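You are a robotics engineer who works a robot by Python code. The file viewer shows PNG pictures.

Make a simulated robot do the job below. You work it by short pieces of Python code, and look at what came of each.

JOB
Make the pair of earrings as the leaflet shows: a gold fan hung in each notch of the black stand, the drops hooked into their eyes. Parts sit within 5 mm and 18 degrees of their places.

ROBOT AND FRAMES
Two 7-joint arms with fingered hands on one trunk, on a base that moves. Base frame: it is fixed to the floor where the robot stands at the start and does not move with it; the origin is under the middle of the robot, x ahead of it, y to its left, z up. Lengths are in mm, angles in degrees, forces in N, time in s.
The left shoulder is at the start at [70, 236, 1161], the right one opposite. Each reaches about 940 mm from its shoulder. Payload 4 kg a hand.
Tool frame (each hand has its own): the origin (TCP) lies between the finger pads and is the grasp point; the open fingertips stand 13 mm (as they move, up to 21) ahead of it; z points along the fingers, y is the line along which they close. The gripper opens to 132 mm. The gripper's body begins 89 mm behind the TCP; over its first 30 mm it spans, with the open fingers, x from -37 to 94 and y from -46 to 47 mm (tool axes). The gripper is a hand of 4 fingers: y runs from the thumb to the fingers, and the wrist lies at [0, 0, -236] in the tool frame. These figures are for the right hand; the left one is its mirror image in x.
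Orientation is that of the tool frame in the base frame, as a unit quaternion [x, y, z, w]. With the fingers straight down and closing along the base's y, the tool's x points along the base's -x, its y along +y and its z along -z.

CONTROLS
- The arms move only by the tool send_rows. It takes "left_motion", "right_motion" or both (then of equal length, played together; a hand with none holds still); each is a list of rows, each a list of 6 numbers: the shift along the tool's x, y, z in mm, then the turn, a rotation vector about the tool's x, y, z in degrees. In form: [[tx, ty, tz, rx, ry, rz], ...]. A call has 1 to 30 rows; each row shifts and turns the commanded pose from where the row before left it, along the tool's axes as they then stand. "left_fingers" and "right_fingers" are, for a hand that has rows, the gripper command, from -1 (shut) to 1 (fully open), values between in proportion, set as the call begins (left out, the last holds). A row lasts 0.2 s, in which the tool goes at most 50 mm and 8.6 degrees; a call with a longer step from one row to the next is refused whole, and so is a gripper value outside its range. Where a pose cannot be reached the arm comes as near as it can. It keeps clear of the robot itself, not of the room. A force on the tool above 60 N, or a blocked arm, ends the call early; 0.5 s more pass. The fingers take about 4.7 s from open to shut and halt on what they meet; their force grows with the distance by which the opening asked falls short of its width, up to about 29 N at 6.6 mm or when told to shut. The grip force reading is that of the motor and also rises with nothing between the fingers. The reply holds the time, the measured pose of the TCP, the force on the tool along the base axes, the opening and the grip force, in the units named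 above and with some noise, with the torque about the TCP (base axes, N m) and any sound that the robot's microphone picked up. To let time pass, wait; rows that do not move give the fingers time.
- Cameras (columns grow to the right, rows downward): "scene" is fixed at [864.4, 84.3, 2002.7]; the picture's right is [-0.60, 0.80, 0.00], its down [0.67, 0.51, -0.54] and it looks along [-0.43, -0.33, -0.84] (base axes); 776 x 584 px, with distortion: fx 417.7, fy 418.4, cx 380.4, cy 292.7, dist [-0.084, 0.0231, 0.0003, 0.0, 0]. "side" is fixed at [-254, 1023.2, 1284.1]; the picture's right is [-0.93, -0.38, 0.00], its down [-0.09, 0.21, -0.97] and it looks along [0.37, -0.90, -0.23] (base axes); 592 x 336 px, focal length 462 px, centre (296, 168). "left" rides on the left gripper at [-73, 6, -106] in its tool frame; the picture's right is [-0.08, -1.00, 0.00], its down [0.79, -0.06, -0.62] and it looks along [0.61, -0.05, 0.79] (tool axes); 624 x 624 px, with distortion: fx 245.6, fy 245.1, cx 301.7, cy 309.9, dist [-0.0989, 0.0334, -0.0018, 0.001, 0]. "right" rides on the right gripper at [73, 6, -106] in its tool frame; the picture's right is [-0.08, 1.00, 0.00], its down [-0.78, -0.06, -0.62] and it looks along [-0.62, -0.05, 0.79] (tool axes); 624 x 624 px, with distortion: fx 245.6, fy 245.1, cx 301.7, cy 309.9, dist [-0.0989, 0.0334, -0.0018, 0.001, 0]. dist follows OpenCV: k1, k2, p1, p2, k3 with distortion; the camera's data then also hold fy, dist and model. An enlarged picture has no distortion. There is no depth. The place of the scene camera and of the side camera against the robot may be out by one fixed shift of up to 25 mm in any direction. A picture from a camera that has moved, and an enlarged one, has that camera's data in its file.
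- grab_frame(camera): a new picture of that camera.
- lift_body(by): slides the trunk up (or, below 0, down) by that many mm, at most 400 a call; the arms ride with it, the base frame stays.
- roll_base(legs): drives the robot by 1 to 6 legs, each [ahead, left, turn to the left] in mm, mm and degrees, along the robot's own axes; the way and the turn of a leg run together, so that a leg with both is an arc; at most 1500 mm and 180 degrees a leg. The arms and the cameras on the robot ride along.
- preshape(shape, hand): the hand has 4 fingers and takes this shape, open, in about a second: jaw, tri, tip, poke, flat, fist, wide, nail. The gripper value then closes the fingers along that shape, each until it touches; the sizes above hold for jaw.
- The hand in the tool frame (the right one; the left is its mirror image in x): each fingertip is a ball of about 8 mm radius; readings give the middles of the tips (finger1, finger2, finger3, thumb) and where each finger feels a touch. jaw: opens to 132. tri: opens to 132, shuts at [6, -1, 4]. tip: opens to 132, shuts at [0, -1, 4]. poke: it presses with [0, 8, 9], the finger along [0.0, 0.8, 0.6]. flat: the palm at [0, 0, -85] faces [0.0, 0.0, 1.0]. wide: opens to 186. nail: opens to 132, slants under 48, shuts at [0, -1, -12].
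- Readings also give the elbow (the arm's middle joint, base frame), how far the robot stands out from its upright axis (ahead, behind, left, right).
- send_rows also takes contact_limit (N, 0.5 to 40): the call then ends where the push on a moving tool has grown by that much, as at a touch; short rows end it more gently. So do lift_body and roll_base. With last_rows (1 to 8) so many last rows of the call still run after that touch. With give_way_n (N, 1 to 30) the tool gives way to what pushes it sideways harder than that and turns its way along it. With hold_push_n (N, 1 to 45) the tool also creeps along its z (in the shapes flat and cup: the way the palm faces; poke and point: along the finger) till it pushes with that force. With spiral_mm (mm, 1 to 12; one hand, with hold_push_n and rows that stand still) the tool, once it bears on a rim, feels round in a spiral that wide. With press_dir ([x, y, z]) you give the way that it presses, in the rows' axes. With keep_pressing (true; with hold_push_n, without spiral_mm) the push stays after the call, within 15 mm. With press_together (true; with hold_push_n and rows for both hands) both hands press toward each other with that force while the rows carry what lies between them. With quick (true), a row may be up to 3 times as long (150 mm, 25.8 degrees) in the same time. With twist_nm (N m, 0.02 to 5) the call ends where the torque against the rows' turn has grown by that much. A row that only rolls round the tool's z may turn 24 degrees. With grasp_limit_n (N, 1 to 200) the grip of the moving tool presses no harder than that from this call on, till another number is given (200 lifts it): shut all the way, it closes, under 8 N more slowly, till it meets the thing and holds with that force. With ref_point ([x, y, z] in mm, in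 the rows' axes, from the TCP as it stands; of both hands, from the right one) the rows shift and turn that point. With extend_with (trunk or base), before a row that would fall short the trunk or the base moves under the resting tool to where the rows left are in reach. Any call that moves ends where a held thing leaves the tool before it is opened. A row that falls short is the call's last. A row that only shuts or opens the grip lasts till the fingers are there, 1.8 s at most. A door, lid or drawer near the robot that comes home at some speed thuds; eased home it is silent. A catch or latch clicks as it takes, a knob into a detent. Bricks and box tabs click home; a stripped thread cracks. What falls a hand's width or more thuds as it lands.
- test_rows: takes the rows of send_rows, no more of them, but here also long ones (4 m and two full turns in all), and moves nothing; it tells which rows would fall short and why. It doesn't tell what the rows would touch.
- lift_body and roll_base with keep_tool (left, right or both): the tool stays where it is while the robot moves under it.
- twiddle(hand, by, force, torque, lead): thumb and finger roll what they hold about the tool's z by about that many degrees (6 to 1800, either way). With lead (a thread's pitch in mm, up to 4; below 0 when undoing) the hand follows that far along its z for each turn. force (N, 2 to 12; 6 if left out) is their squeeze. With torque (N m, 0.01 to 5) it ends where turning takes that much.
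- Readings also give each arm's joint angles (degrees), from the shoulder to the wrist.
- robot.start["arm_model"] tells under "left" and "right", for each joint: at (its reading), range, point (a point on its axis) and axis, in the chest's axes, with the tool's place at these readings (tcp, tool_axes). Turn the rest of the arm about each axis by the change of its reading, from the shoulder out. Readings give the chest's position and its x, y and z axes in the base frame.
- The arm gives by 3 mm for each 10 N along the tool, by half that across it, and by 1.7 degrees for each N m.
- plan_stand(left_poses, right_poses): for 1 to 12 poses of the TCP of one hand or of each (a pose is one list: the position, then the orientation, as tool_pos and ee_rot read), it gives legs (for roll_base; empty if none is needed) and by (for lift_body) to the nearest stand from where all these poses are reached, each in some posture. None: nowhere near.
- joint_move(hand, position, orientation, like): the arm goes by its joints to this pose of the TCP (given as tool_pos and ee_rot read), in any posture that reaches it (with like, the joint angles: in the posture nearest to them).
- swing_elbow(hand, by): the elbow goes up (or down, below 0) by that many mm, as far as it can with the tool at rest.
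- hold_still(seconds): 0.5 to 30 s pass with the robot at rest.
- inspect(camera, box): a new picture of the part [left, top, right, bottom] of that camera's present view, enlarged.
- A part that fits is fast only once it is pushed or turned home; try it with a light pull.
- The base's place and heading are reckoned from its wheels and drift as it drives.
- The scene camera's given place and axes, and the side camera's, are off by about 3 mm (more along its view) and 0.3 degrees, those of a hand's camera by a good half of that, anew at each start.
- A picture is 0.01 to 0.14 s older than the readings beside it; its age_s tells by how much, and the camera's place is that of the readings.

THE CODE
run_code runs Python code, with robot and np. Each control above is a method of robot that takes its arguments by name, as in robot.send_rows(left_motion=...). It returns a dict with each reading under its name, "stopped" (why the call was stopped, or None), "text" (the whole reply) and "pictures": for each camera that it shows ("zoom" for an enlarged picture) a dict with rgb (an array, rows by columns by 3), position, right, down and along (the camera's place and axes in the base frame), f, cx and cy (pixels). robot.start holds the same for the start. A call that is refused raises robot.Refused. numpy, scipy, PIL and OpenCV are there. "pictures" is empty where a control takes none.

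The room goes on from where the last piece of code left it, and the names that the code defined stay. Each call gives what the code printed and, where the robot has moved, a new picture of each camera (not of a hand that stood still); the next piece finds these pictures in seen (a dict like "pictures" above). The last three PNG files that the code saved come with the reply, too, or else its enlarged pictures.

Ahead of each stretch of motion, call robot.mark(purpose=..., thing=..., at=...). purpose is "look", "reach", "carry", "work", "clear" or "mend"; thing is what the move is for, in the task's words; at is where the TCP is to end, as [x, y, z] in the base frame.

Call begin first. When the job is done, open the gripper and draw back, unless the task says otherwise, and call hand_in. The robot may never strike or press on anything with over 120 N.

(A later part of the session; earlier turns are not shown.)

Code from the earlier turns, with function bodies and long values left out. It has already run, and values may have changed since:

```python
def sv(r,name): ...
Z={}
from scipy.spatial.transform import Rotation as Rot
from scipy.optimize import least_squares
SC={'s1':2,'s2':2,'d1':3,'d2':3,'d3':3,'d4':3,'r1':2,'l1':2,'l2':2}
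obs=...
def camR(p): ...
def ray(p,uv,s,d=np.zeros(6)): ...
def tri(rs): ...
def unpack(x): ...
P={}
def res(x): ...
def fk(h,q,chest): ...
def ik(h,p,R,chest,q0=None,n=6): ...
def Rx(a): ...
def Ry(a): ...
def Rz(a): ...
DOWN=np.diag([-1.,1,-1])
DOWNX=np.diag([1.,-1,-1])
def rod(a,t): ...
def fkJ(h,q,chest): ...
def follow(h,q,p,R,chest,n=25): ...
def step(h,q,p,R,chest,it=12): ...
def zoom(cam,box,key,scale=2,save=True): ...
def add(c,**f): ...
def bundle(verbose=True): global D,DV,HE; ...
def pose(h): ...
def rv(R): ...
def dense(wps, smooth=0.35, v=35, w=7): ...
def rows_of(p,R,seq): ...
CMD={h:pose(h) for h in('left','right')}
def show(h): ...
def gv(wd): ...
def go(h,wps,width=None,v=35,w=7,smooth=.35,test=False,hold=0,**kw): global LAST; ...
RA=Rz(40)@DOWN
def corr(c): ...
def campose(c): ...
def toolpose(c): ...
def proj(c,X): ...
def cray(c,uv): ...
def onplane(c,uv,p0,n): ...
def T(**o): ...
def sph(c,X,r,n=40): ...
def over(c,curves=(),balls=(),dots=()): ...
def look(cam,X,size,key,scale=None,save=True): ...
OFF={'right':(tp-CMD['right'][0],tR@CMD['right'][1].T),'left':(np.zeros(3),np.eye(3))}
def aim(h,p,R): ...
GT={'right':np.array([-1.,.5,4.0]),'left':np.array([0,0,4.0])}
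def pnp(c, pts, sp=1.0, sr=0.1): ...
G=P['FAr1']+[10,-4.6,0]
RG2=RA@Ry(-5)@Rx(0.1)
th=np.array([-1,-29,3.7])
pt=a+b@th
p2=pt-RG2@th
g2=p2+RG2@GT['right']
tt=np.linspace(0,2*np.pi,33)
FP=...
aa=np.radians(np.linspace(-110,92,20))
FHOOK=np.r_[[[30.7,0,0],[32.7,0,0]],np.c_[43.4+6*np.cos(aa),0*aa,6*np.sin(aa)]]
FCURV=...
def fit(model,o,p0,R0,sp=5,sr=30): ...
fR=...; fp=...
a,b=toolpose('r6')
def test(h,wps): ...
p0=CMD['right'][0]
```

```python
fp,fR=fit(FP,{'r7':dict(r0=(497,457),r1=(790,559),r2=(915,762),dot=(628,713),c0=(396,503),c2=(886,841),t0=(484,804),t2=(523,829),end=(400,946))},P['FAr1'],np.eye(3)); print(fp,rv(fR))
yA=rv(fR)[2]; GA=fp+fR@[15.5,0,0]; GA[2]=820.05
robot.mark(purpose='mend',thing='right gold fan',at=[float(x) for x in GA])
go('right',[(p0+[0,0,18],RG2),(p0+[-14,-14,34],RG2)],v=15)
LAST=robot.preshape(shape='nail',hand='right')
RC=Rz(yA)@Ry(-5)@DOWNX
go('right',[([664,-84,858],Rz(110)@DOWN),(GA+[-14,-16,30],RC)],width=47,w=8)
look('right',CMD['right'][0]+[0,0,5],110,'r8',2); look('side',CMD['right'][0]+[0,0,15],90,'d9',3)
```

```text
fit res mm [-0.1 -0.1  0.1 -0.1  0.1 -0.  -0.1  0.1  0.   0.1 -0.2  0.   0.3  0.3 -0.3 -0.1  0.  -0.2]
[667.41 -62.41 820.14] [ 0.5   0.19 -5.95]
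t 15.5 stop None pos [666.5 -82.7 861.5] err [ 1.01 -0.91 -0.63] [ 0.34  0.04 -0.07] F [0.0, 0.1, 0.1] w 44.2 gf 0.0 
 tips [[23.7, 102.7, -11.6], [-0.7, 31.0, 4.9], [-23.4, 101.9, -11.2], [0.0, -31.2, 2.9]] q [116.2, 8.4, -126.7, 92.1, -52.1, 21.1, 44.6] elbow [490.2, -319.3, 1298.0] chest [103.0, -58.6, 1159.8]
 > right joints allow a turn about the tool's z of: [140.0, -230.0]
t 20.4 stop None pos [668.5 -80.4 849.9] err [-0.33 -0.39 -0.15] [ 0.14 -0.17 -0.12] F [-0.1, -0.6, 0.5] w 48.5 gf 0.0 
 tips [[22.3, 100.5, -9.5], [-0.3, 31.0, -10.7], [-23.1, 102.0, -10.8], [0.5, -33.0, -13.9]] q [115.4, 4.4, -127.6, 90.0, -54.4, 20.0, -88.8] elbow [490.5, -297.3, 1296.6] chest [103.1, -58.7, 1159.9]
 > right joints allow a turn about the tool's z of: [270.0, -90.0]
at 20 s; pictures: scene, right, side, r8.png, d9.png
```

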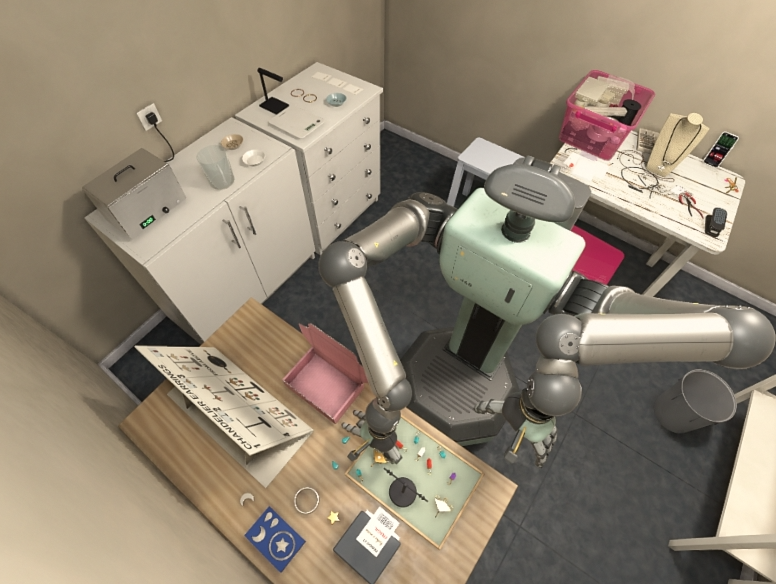

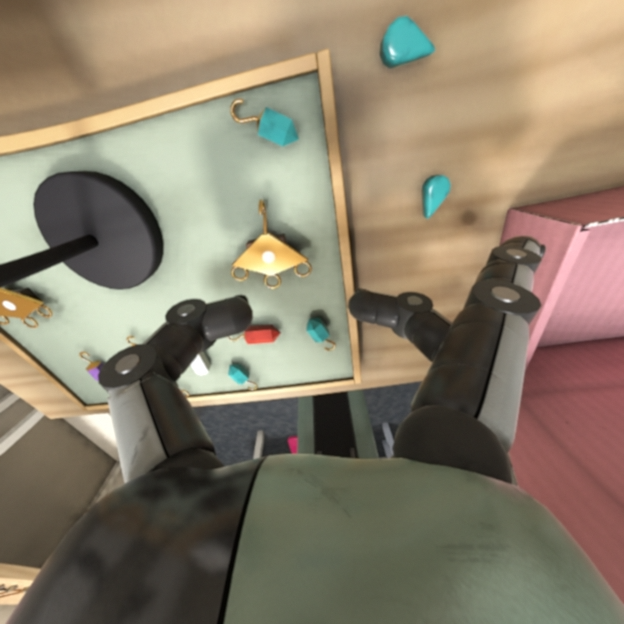

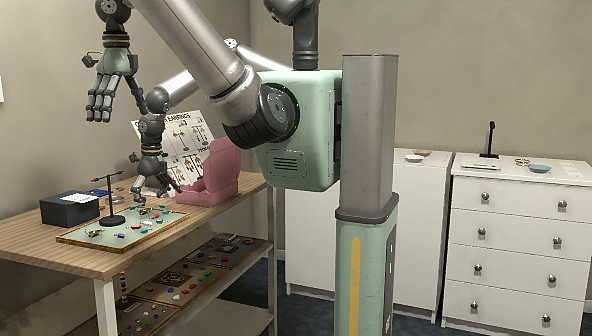

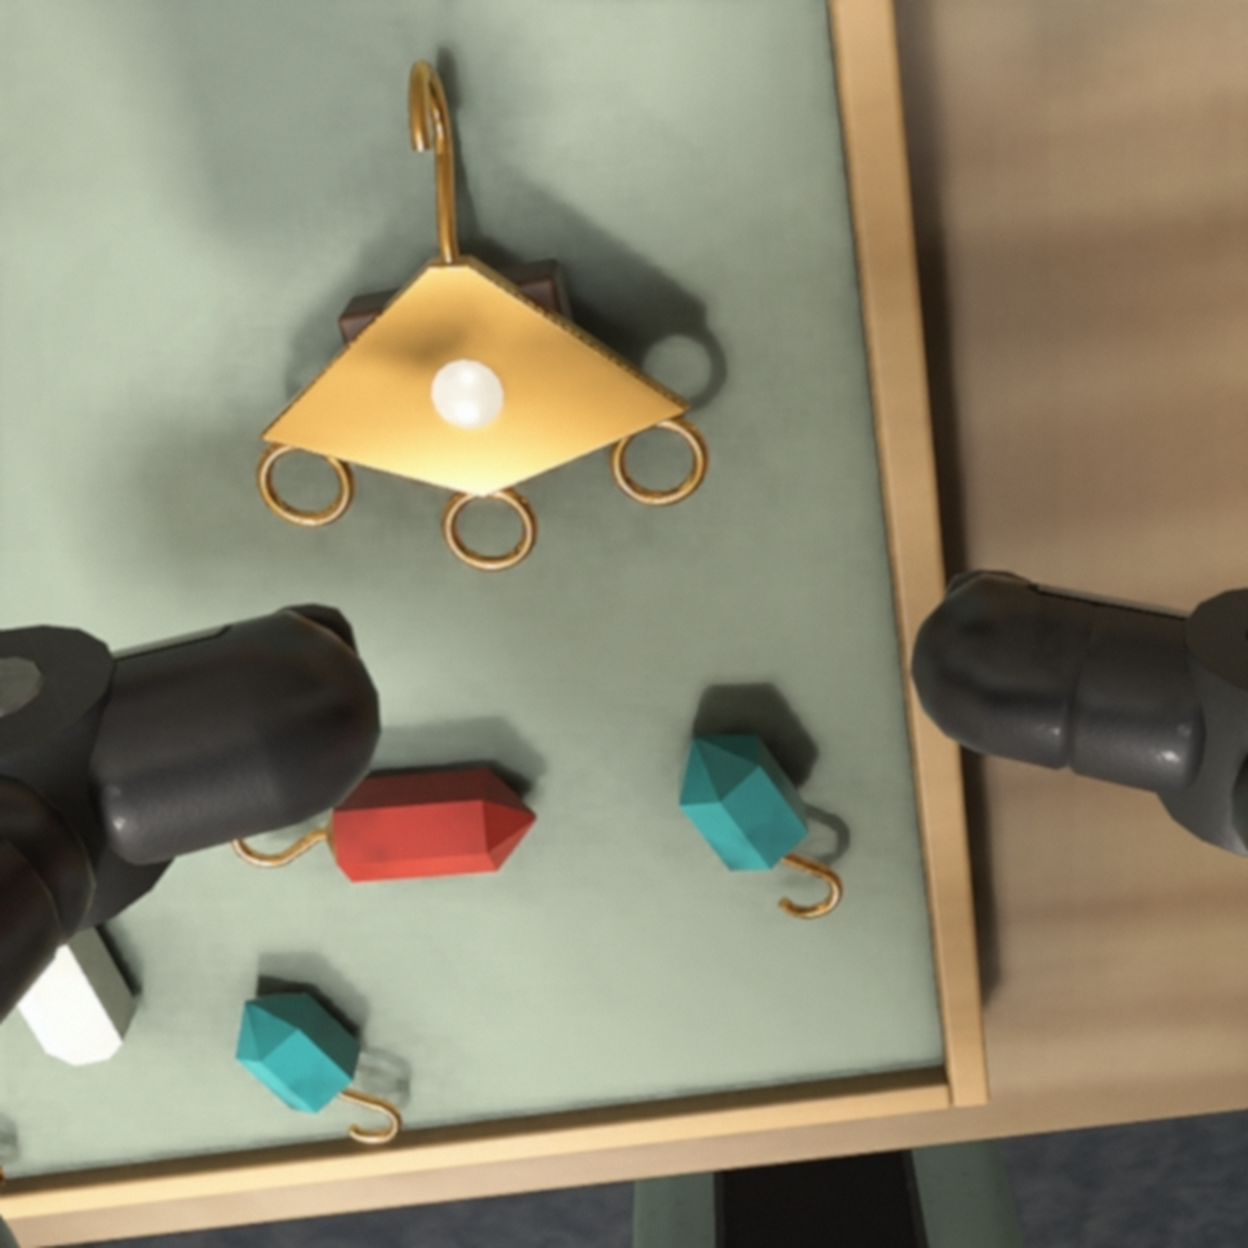

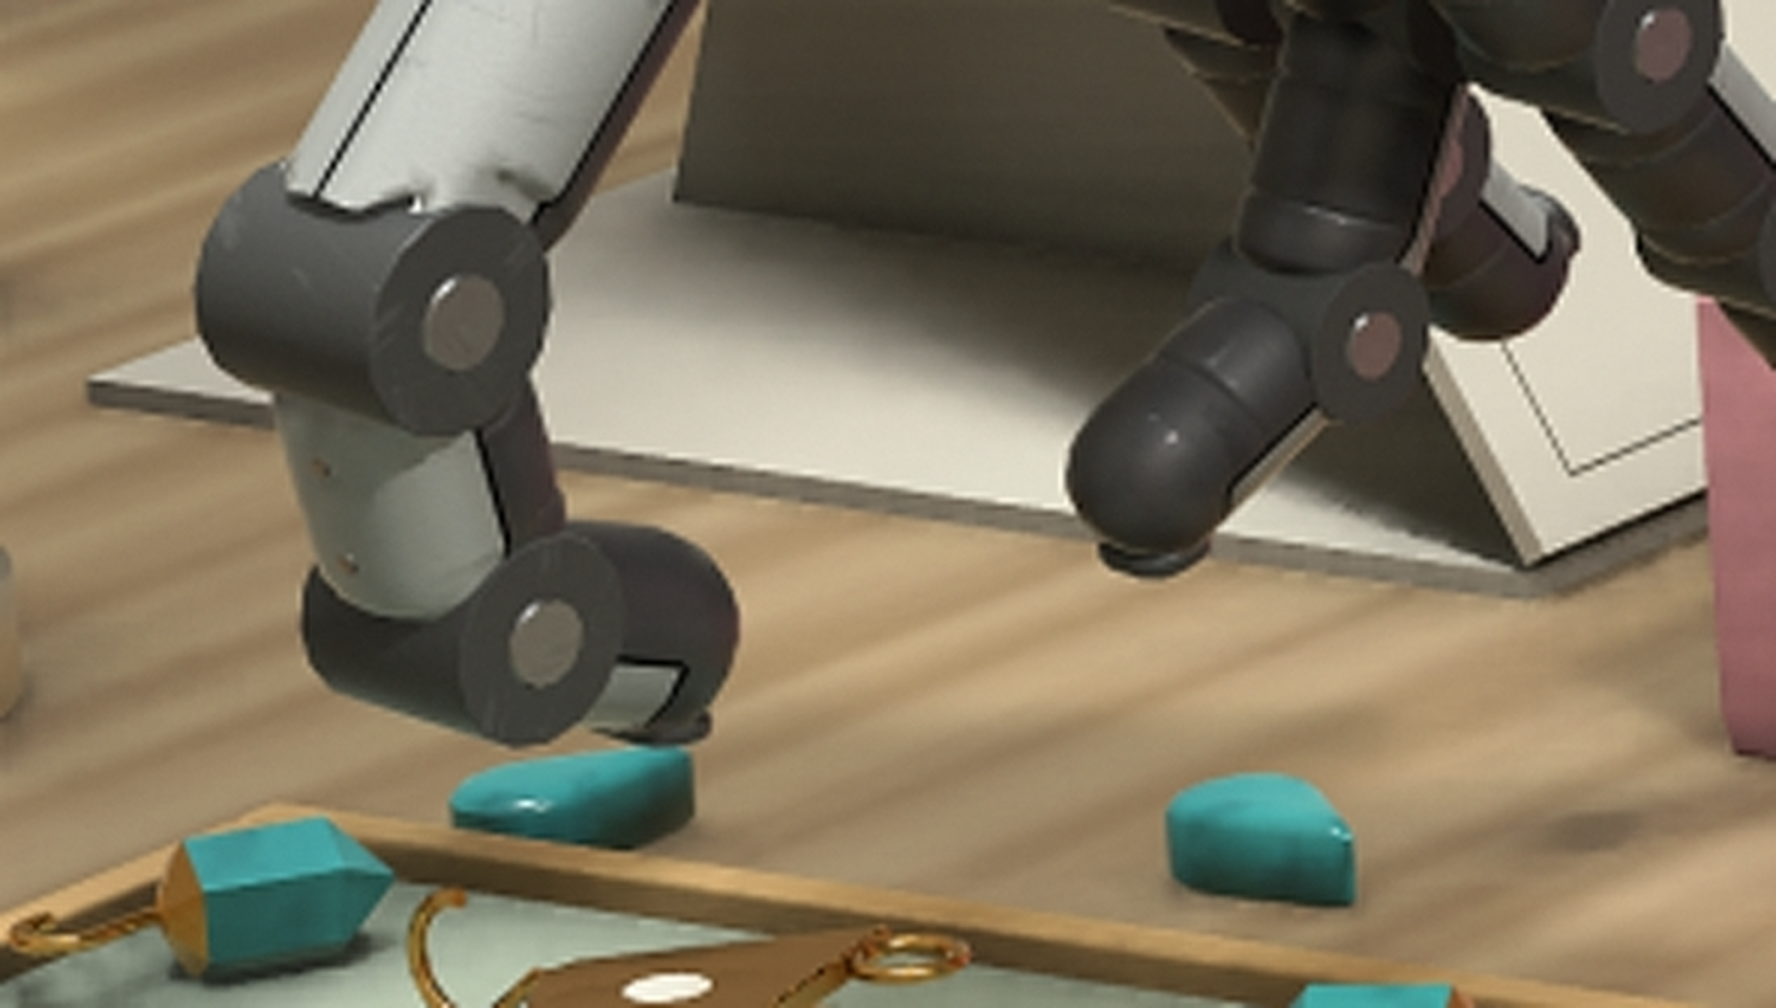

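```python
add('r8',R1tip=(536,818),T1tip=(712,795),T1end=(783,900),T2tip=(273,1038),T2end=(353,1125))
obs['T1tip'].pop('r8'); obs['T2tip'].pop('r8')
add('r8',GAr0=(659,461),GAr1=(490,529),GAr2=(305,484),GAdot=(467,393),GAc0=(688,408),GAc2=(263,438))
add('r7',GAr0=(497,457),GAr1=(790,559),GAr2=(915,762),GAdot=(628,713),GAc0=(396,503),GAc2=(886,841),T4end=(100,1158))
bundle(False)
a,b=toolpose('r8'); OFF['right']=(a-CMD['right'][0],b@CMD['right'][1].T); print(a,OFF['right'][0],rv(OFF['right'][1]))
for k in ['GAr0','GAr1','GAr2','GAc0','GAc2','GAdot','nA','nB','R1tip']: print(k,P[k])
for n,u,v in (('finger',(1000,666),(1149,470)),('thumb',(276,718),(642,622))):
    X,e=T(r8=u,d9=v); print(n,b.T@(X-a),e)
for n,uv,x in(('fDIP',(1374,343),-9.5),('tDIP',(547,642),-11),('tPIP',(463,322),-12),('fnail',(1130,562),0),('tnail',(709,722),-5)): print(n,b.T@(onplane('d9',uv,a+b[:,0]*x,b[:,0])-a))
look('right',a+b@[0,-28,-10],36,'r9',1.5); look('right',a+b@[0,28,-8],36,'r10',1.5); look('scene',a,110,'s5',1.5)
for c in ('r9','r10'): Z[c]['d']=corr('r8')
B=[(a+b@[0,31,-11],8.2),(a+b@[0,-33,-13.3],9.3)]
for c in('r9','r10','s5'): over(c,balls=B)
```

```text
120.80885789382008 [ -3.28  -6.94 -13.41   0.02  -0.27  -0.18] [ -5.07  -5.71 -13.4   -0.23   0.12   0.02] {'left': array([ 1.66, -0.22,  0.6 , -0.  , -0.01,  0.2 ]), 'right': array([ 1.14,  0.98, -0.91,  0.06,  0.22, -0.04])} [ 1.82 -0.48 -0.05]
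{'l1': array([ 0.17,  0.23,  0.24, -0.  , -0.01, -0.01]), 'l3': array([-0.37, -0.26, -0.32,  0.  ,  0.01, -0.01]), 'r1': array([-0.02, -0.27, -0.38,  0.01,  0.02,  0.01]), 'r2': array([ 0.26,  0.06,  0.4 , -0.02,  0.01, -0.04]), 'r3': array([ 0.  , -0.09, -0.02, -0.01, -0.01,  0.04]), 'r7': array([-0.37,  0.32,  0.43,  0.01,  0.01,  0.  ]), 'r8': array([ 0.33,  0.04, -0.29,  0.  ,  0.  , -0.01])}
[668.42 -81.18 850.57] [-0.41 -1.16  0.52] [ 0.22 -0.21 -0.01]
GAr0 [671.04 -83.1  819.85]
GAr1 [666.27 -62.34 820.06]
GAr2 [675.46 -42.85 819.97]
GAc0 [677.11 -87.24 821.19]
GAc2 [682.07 -40.34 821.34]
GAdot [683.08 -63.99 821.17]
nA [715.26  -8.34 950.84]
nB [714.42  81.91 950.87]
R1tip [621.77 -57.18 817.25]
finger [-0.41 31.65 -9.97] [0.29 0.29]
thumb [ -0.6  -32.45 -11.74] [0.55 0.55]
fDIP [ -9.5   51.01 -19.59]
tDIP [-11.   -52.94 -17.95]
tPIP [-12.   -63.41 -50.61]
fnail [ 0.   29.37 -1.18]
tnail [ -5.   -27.99  -2.17]
at 20 s; pictures: r9.png, r10.png, s5.png
```

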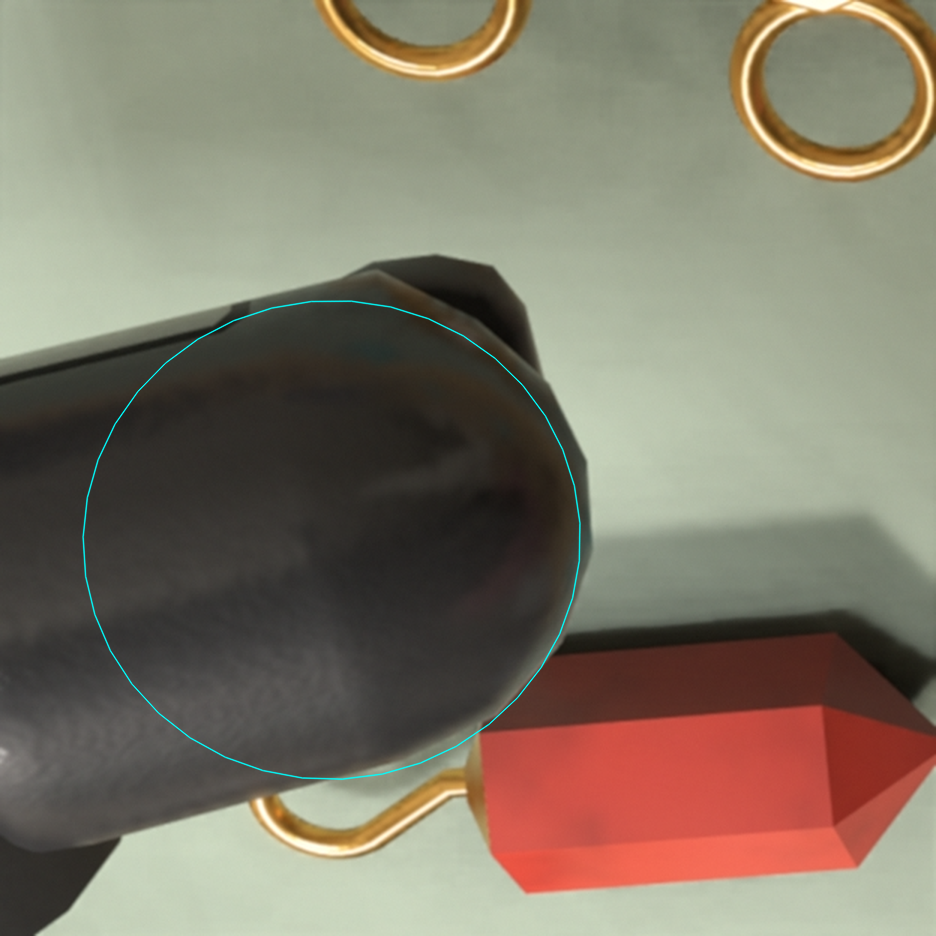

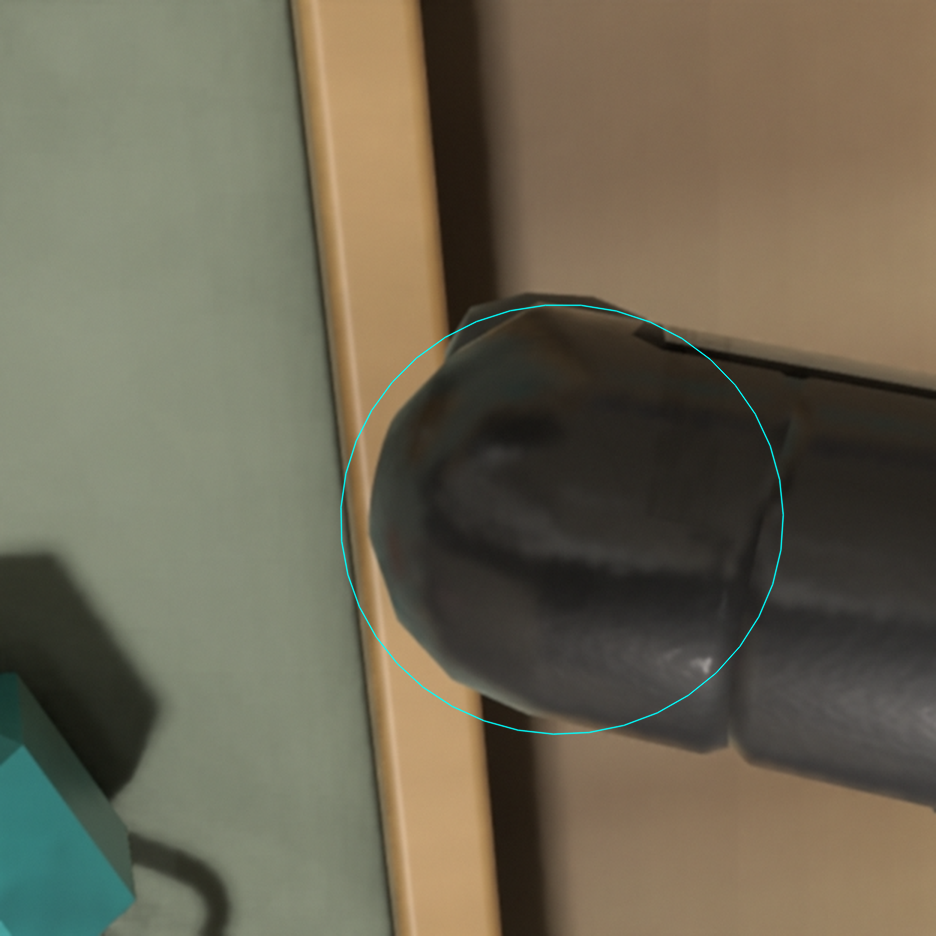

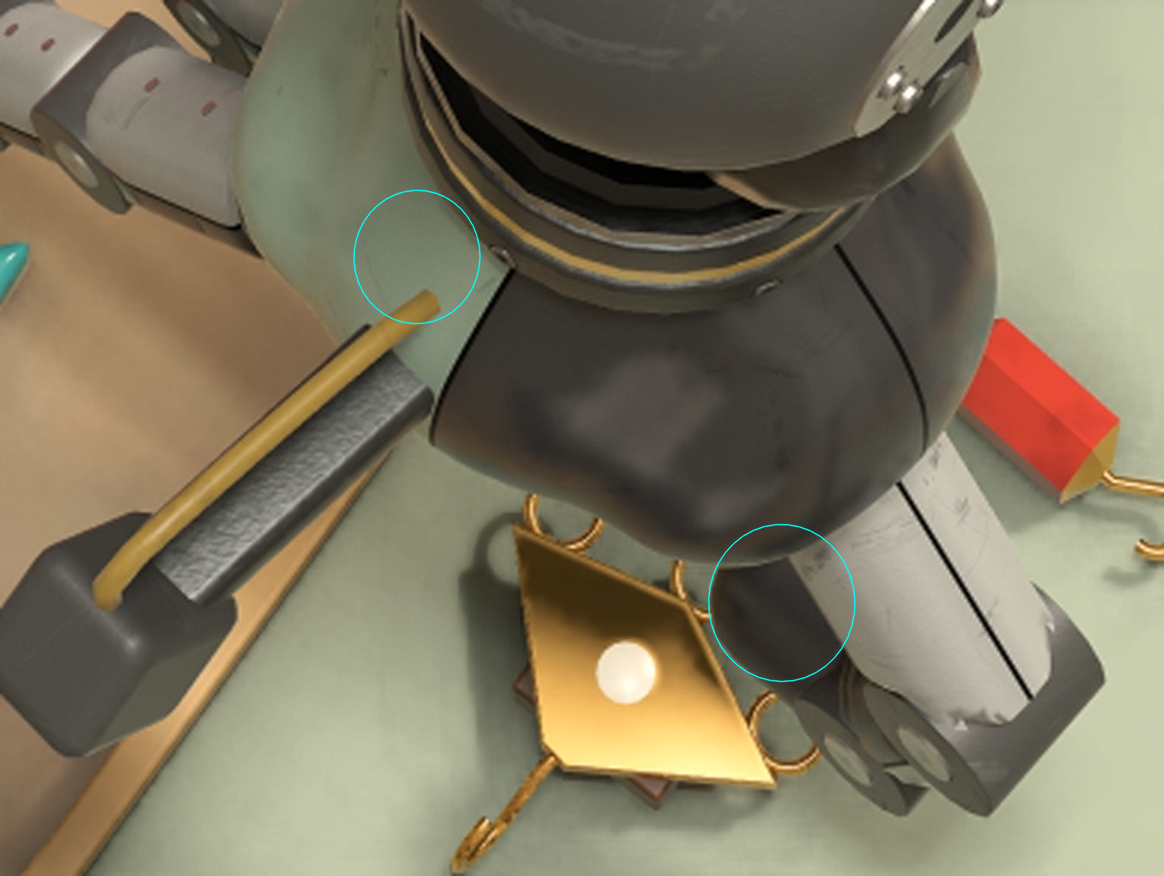

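```python
out=np.array([b.T@(onplane('s5',uv,a-b[:,2]*106,b[:,2])-a) for uv in [(433,441),(520,484),(600,512),(680,553),(750,563),(830,540),(900,485),(950,425),(990,330),(990,240)]]); print(out.T)
e=(P['GAr2']-P['GAr0'])+(P['GAc2']-P['GAc0']); yA=np.degrees(np.arctan2(-e[0],e[1])); print(yA)
fR=Rz(yA); fp=np.mean([P['GA'+k]-fR@np.array(FP[k]) for k in('r0','r1','r2','c0','c2')],axis=0); print(fp)
GA=fp+fR@[16,0,0]; GN=np.array([-.3,.35,-11.1])
RC=fR@Ry(-7)@DOWNX@Rx(-1.0); print(RC@[0,31.8,-10.2]-RC@GN,RC@[0,-32.6,-12]-RC@GN)
for dz in (0,12,25): print(RC.T@(P['endA']-(GA+[0,0,dz]-RC@GN)))
```

```text
[[  38.05   34.57   30.43   27.39   22.58   14.18    3.83   -5.41  -16.98  -24.94]
 [  -3.48  -14.26  -23.22  -33.16  -39.86  -44.89  -46.67  -46.37  -42.5   -35.49]
 [-106.   -106.   -106.   -106.   -106.   -106.   -106.   -106.   -106.   -106.  ]]
-6.144105086184331
[666.28 -62.3  819.88]
[ -3.03 -31.32  -0.31] [ 3.78 32.74  0.36]
[  44.03  -39.3  -138.38]
[  42.57  -39.51 -126.47]
[  40.98  -39.73 -113.57]
at 20 s; pictures: none, as the robot has not moved
```

```python
RC=fR@Ry(-4)@DOWNX@Rx(-1.0)
go('right',[aim('right',GA+[-2,-2,22]-RC@GN,RC),aim('right',GA+[0,0,12]-RC@GN,RC)],width=50.5,v=10)
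look('right',GA,85,'r9',2); look('side',GA+[0,0,10],60,'d9',3)
```

```text
t 21.9 stop None pos [683.2 -63.9 820. ] err [-0.48 -1.09 -0.3 ] [ 0.27 -0.28  0.32] F [-0.5, 0.4, -0.2] w 50.3 gf 0.0 
 tips [[22.3, 100.5, -9.5], [0.5, 33.2, -9.3], [-23.1, 102.0, -10.8], [0.6, -35.0, -10.8]] q [110.8, -0.8, -129.5, 81.2, -54.0, 22.2, -91.0] elbow [501.4, -265.9, 1263.0] chest [103.1, -58.4, 1159.9]
 > right joints allow a turn about the tool's z of: [280.0, -90.0]
at 22 s; pictures: scene, right, side, r9.png, d9.png
```

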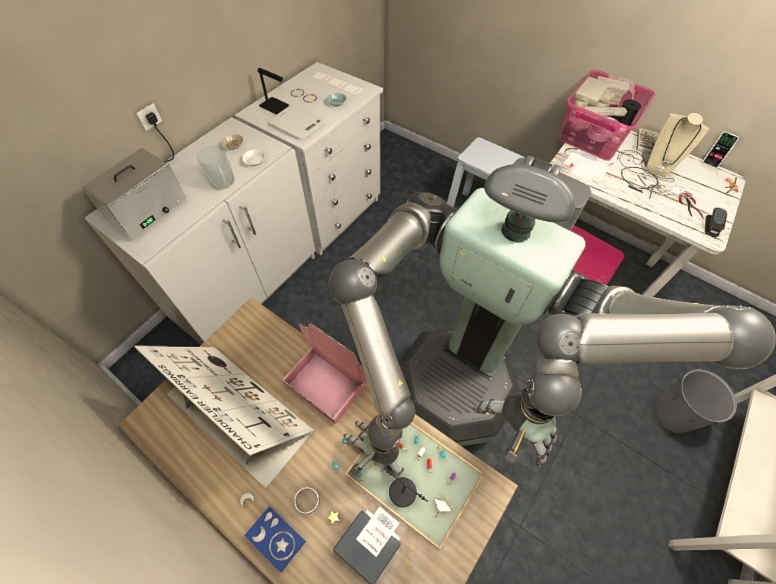

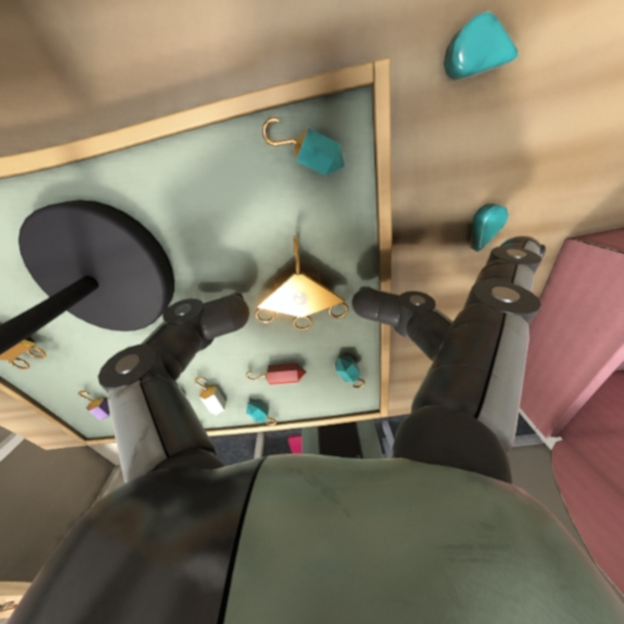

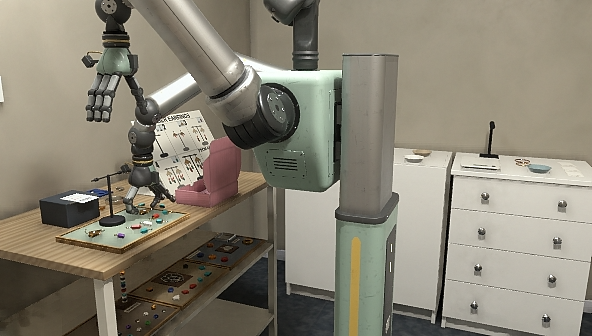

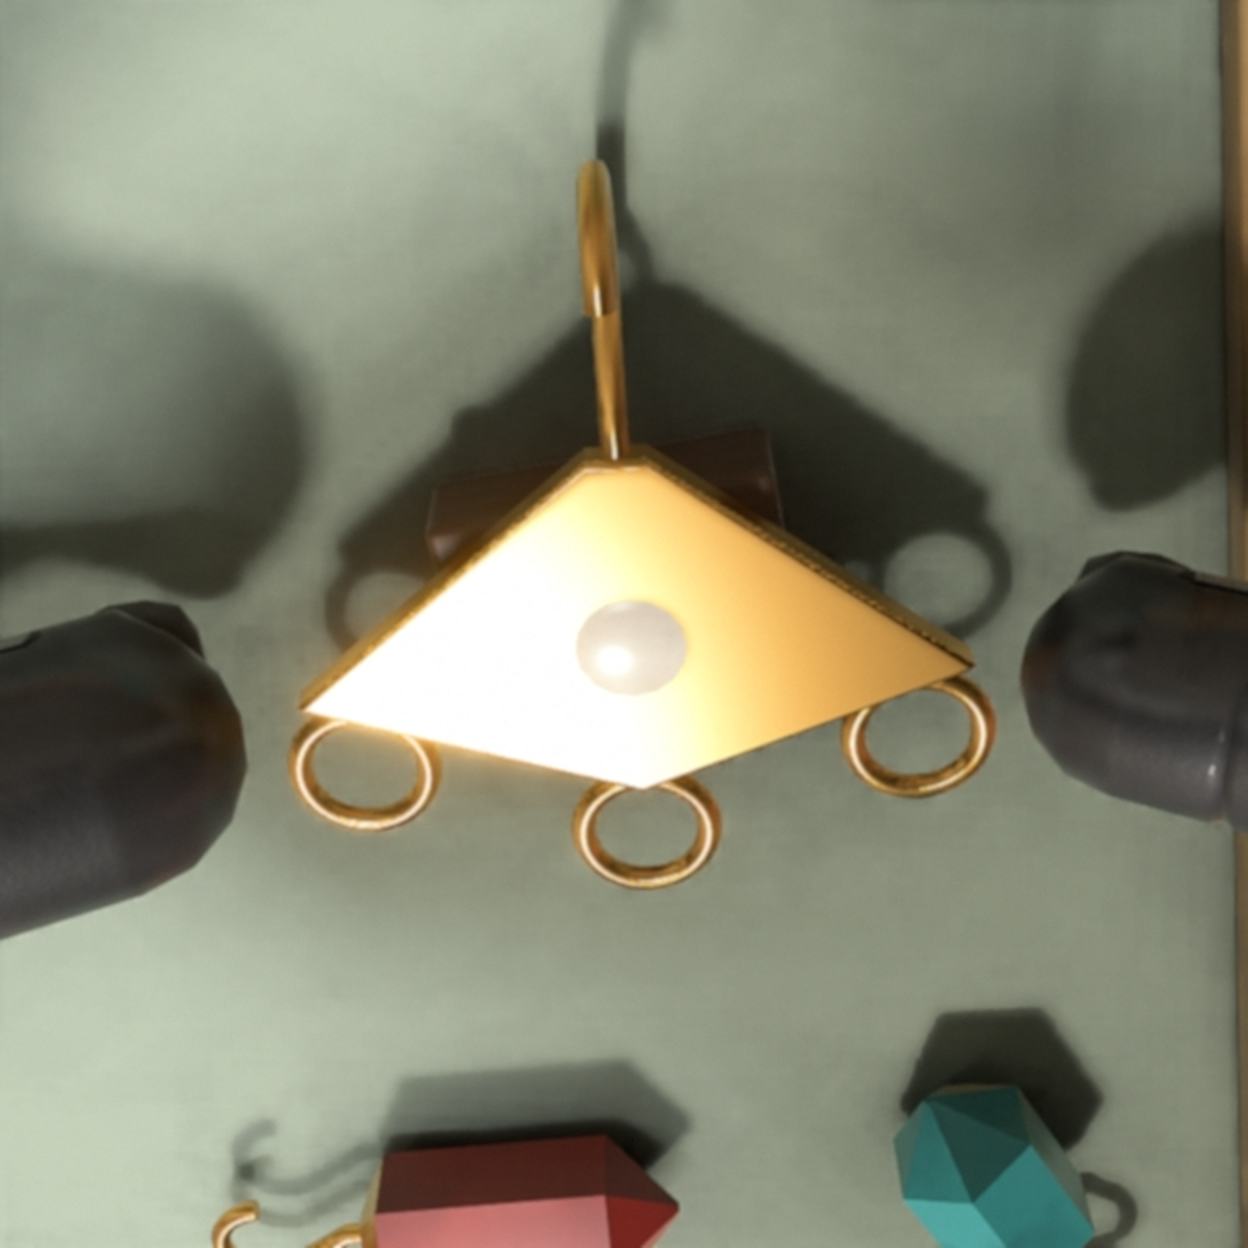

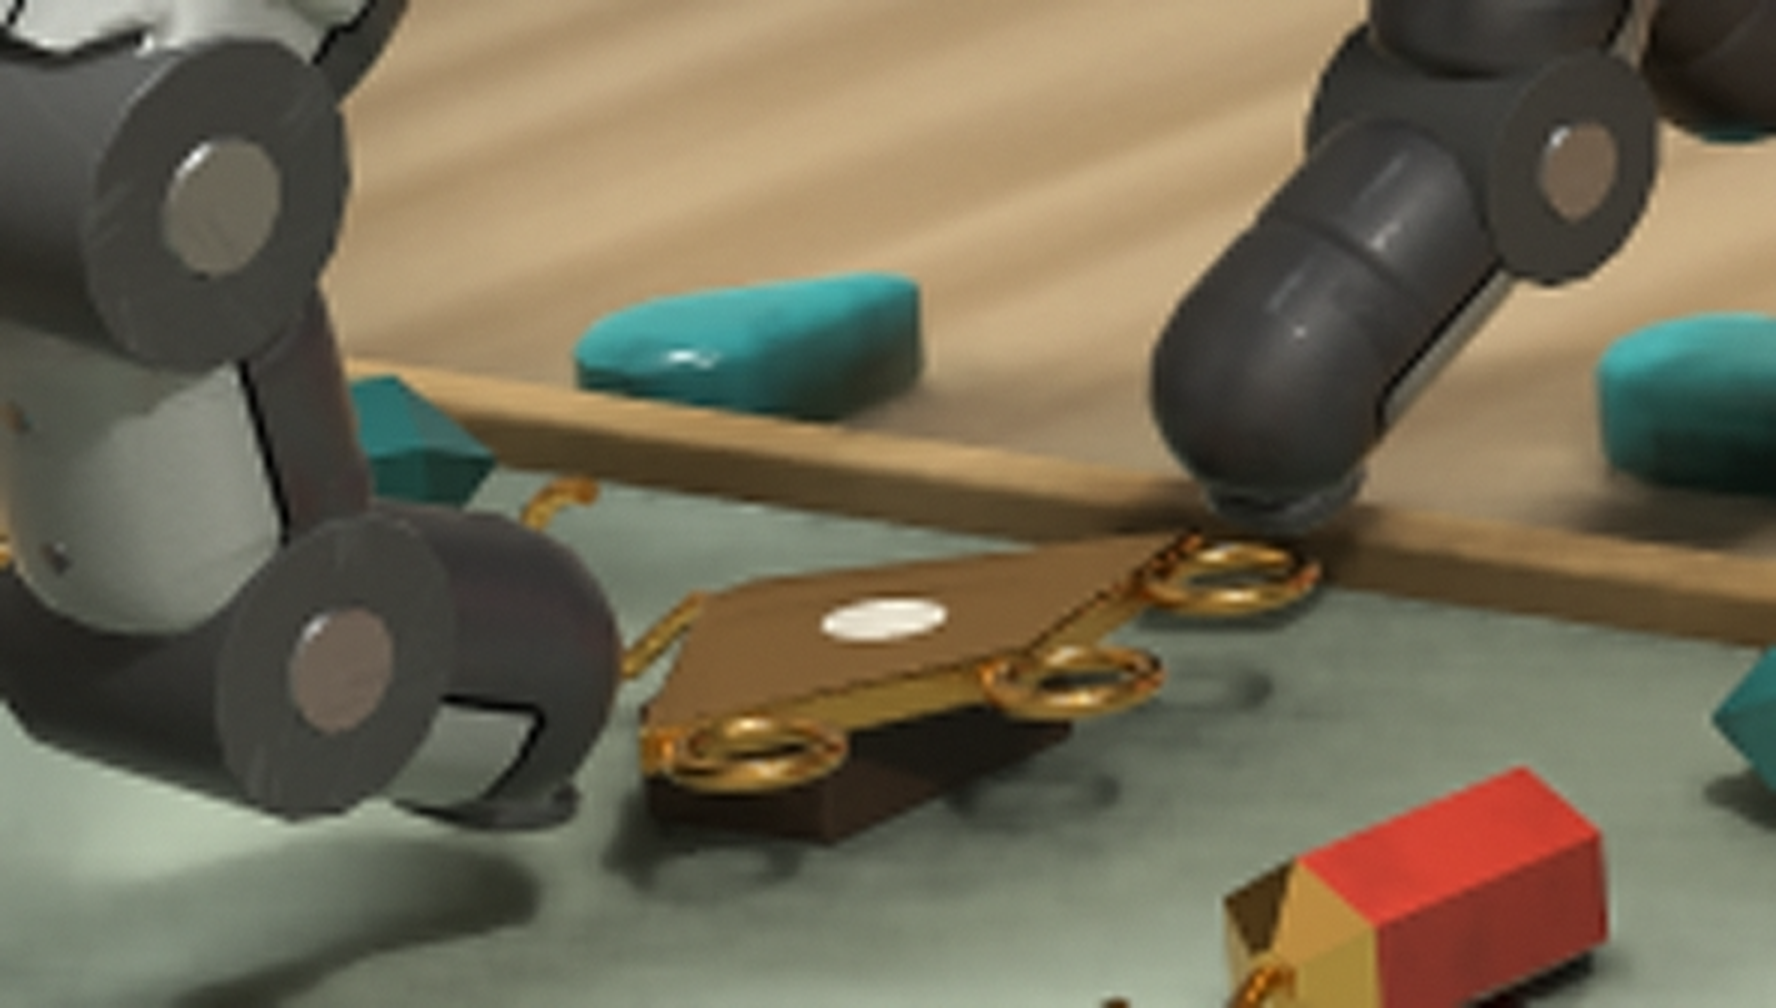

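```python
a,b=pnp('r9',dict(GAr0=(919,737),GAr1=(647,829),GAr2=(364,771),GAdot=(631,648),GAc0=(973,664),GAc2=(301,711),R1tip=(679,1207)))
for n,u,v in (('finger',(1142,680),(1268,382)),('thumb',(104,755),(482,655))):
    X,e=T(r9=u,d9=v); print(n,b.T@(X-a),e,fR.T@(X-fp))
print(proj('d9',[P['GAr0'],P['GAr1'],P['GAr2'],P['GAdot']])-[(1232,577),(1073,680),(753,753),(884,619)])
print(fR.T@(a+b@GN-fp))
```

```text
pnp [ 1.42  0.23 -0.22  0.01  0.03 -0.  ] res mm 0.2964673351991229
tool [683.17 -63.8  819.9 ] off [-0.51 -0.99 -0.4 ] [ 0.41 -0.11  0.37]
finger [-0.42 33.91 -8.12] [0.17 0.17] [ 16.17 -33.48   8.57]
thumb [ -0.54 -34.37 -10.03] [0.68 0.68] [15.54 34.82  9.5 ]
[[-0.17  6.26]
 [ 5.12  3.03]
 [ 2.47  3.83]
 [-1.87  7.93]]
[15.9   0.12 11.08]
at 22 s; pictures: none, as the robot has not moved
```

```python
p1,R1=CMD['right']; p1=p1+fR@[.2,-.1,0]
go('right',[(p1+[0,0,-7],R1)],v=5)
go('right',[(p1+[0,0,-9.8],R1)],width=47.4,v=1.5,contact_limit=2.5)
look('right',GA,85,'r9',2); look('side',GA+[0,0,10],60,'d9',3)
```

```text
t 23.1 stop None pos [684.6 -64.3 812.9] err [ 0.73 -1.37 -0.4 ] [ 0.39 -0.17  0.21] F [-0.3, -1.1, -0.6] w 50.3 gf 0.0 
 tips [[22.3, 100.5, -9.5], [0.5, 33.2, -9.3], [-23.1, 102.0, -10.8], [0.6, -35.0, -10.8]] q [108.4, 0.1, -126.9, 80.0, -56.9, 19.9, -93.1] elbow [504.0, -271.8, 1254.4] chest [102.6, -58.3, 1160.2]
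 > right joints allow a turn about the tool's z of: [280.0, -90.0]
t 24.2 stop None pos [685.7 -63.9 809.2] err [ 1.83 -0.97 -1.3 ] [ 0.39 -0.17  0.21] F [-0.1, -0.8, 0.0] w 47.4 gf 0.0 
 tips [[22.7, 100.0, -11.2], [0.1, 31.9, -10.5], [-22.6, 100.4, -10.5], [0.4, -34.0, -12.1]] q [108.1, 0.1, -127.1, 79.7, -56.8, 19.9, -93.2] elbow [504.9, -270.6, 1248.3] chest [102.7, -58.3, 1160.2]
 > right joints allow a turn about the tool's z of: [280.0, -90.0]
at 24 s; pictures: scene, right, side, r9.png, d9.png
```

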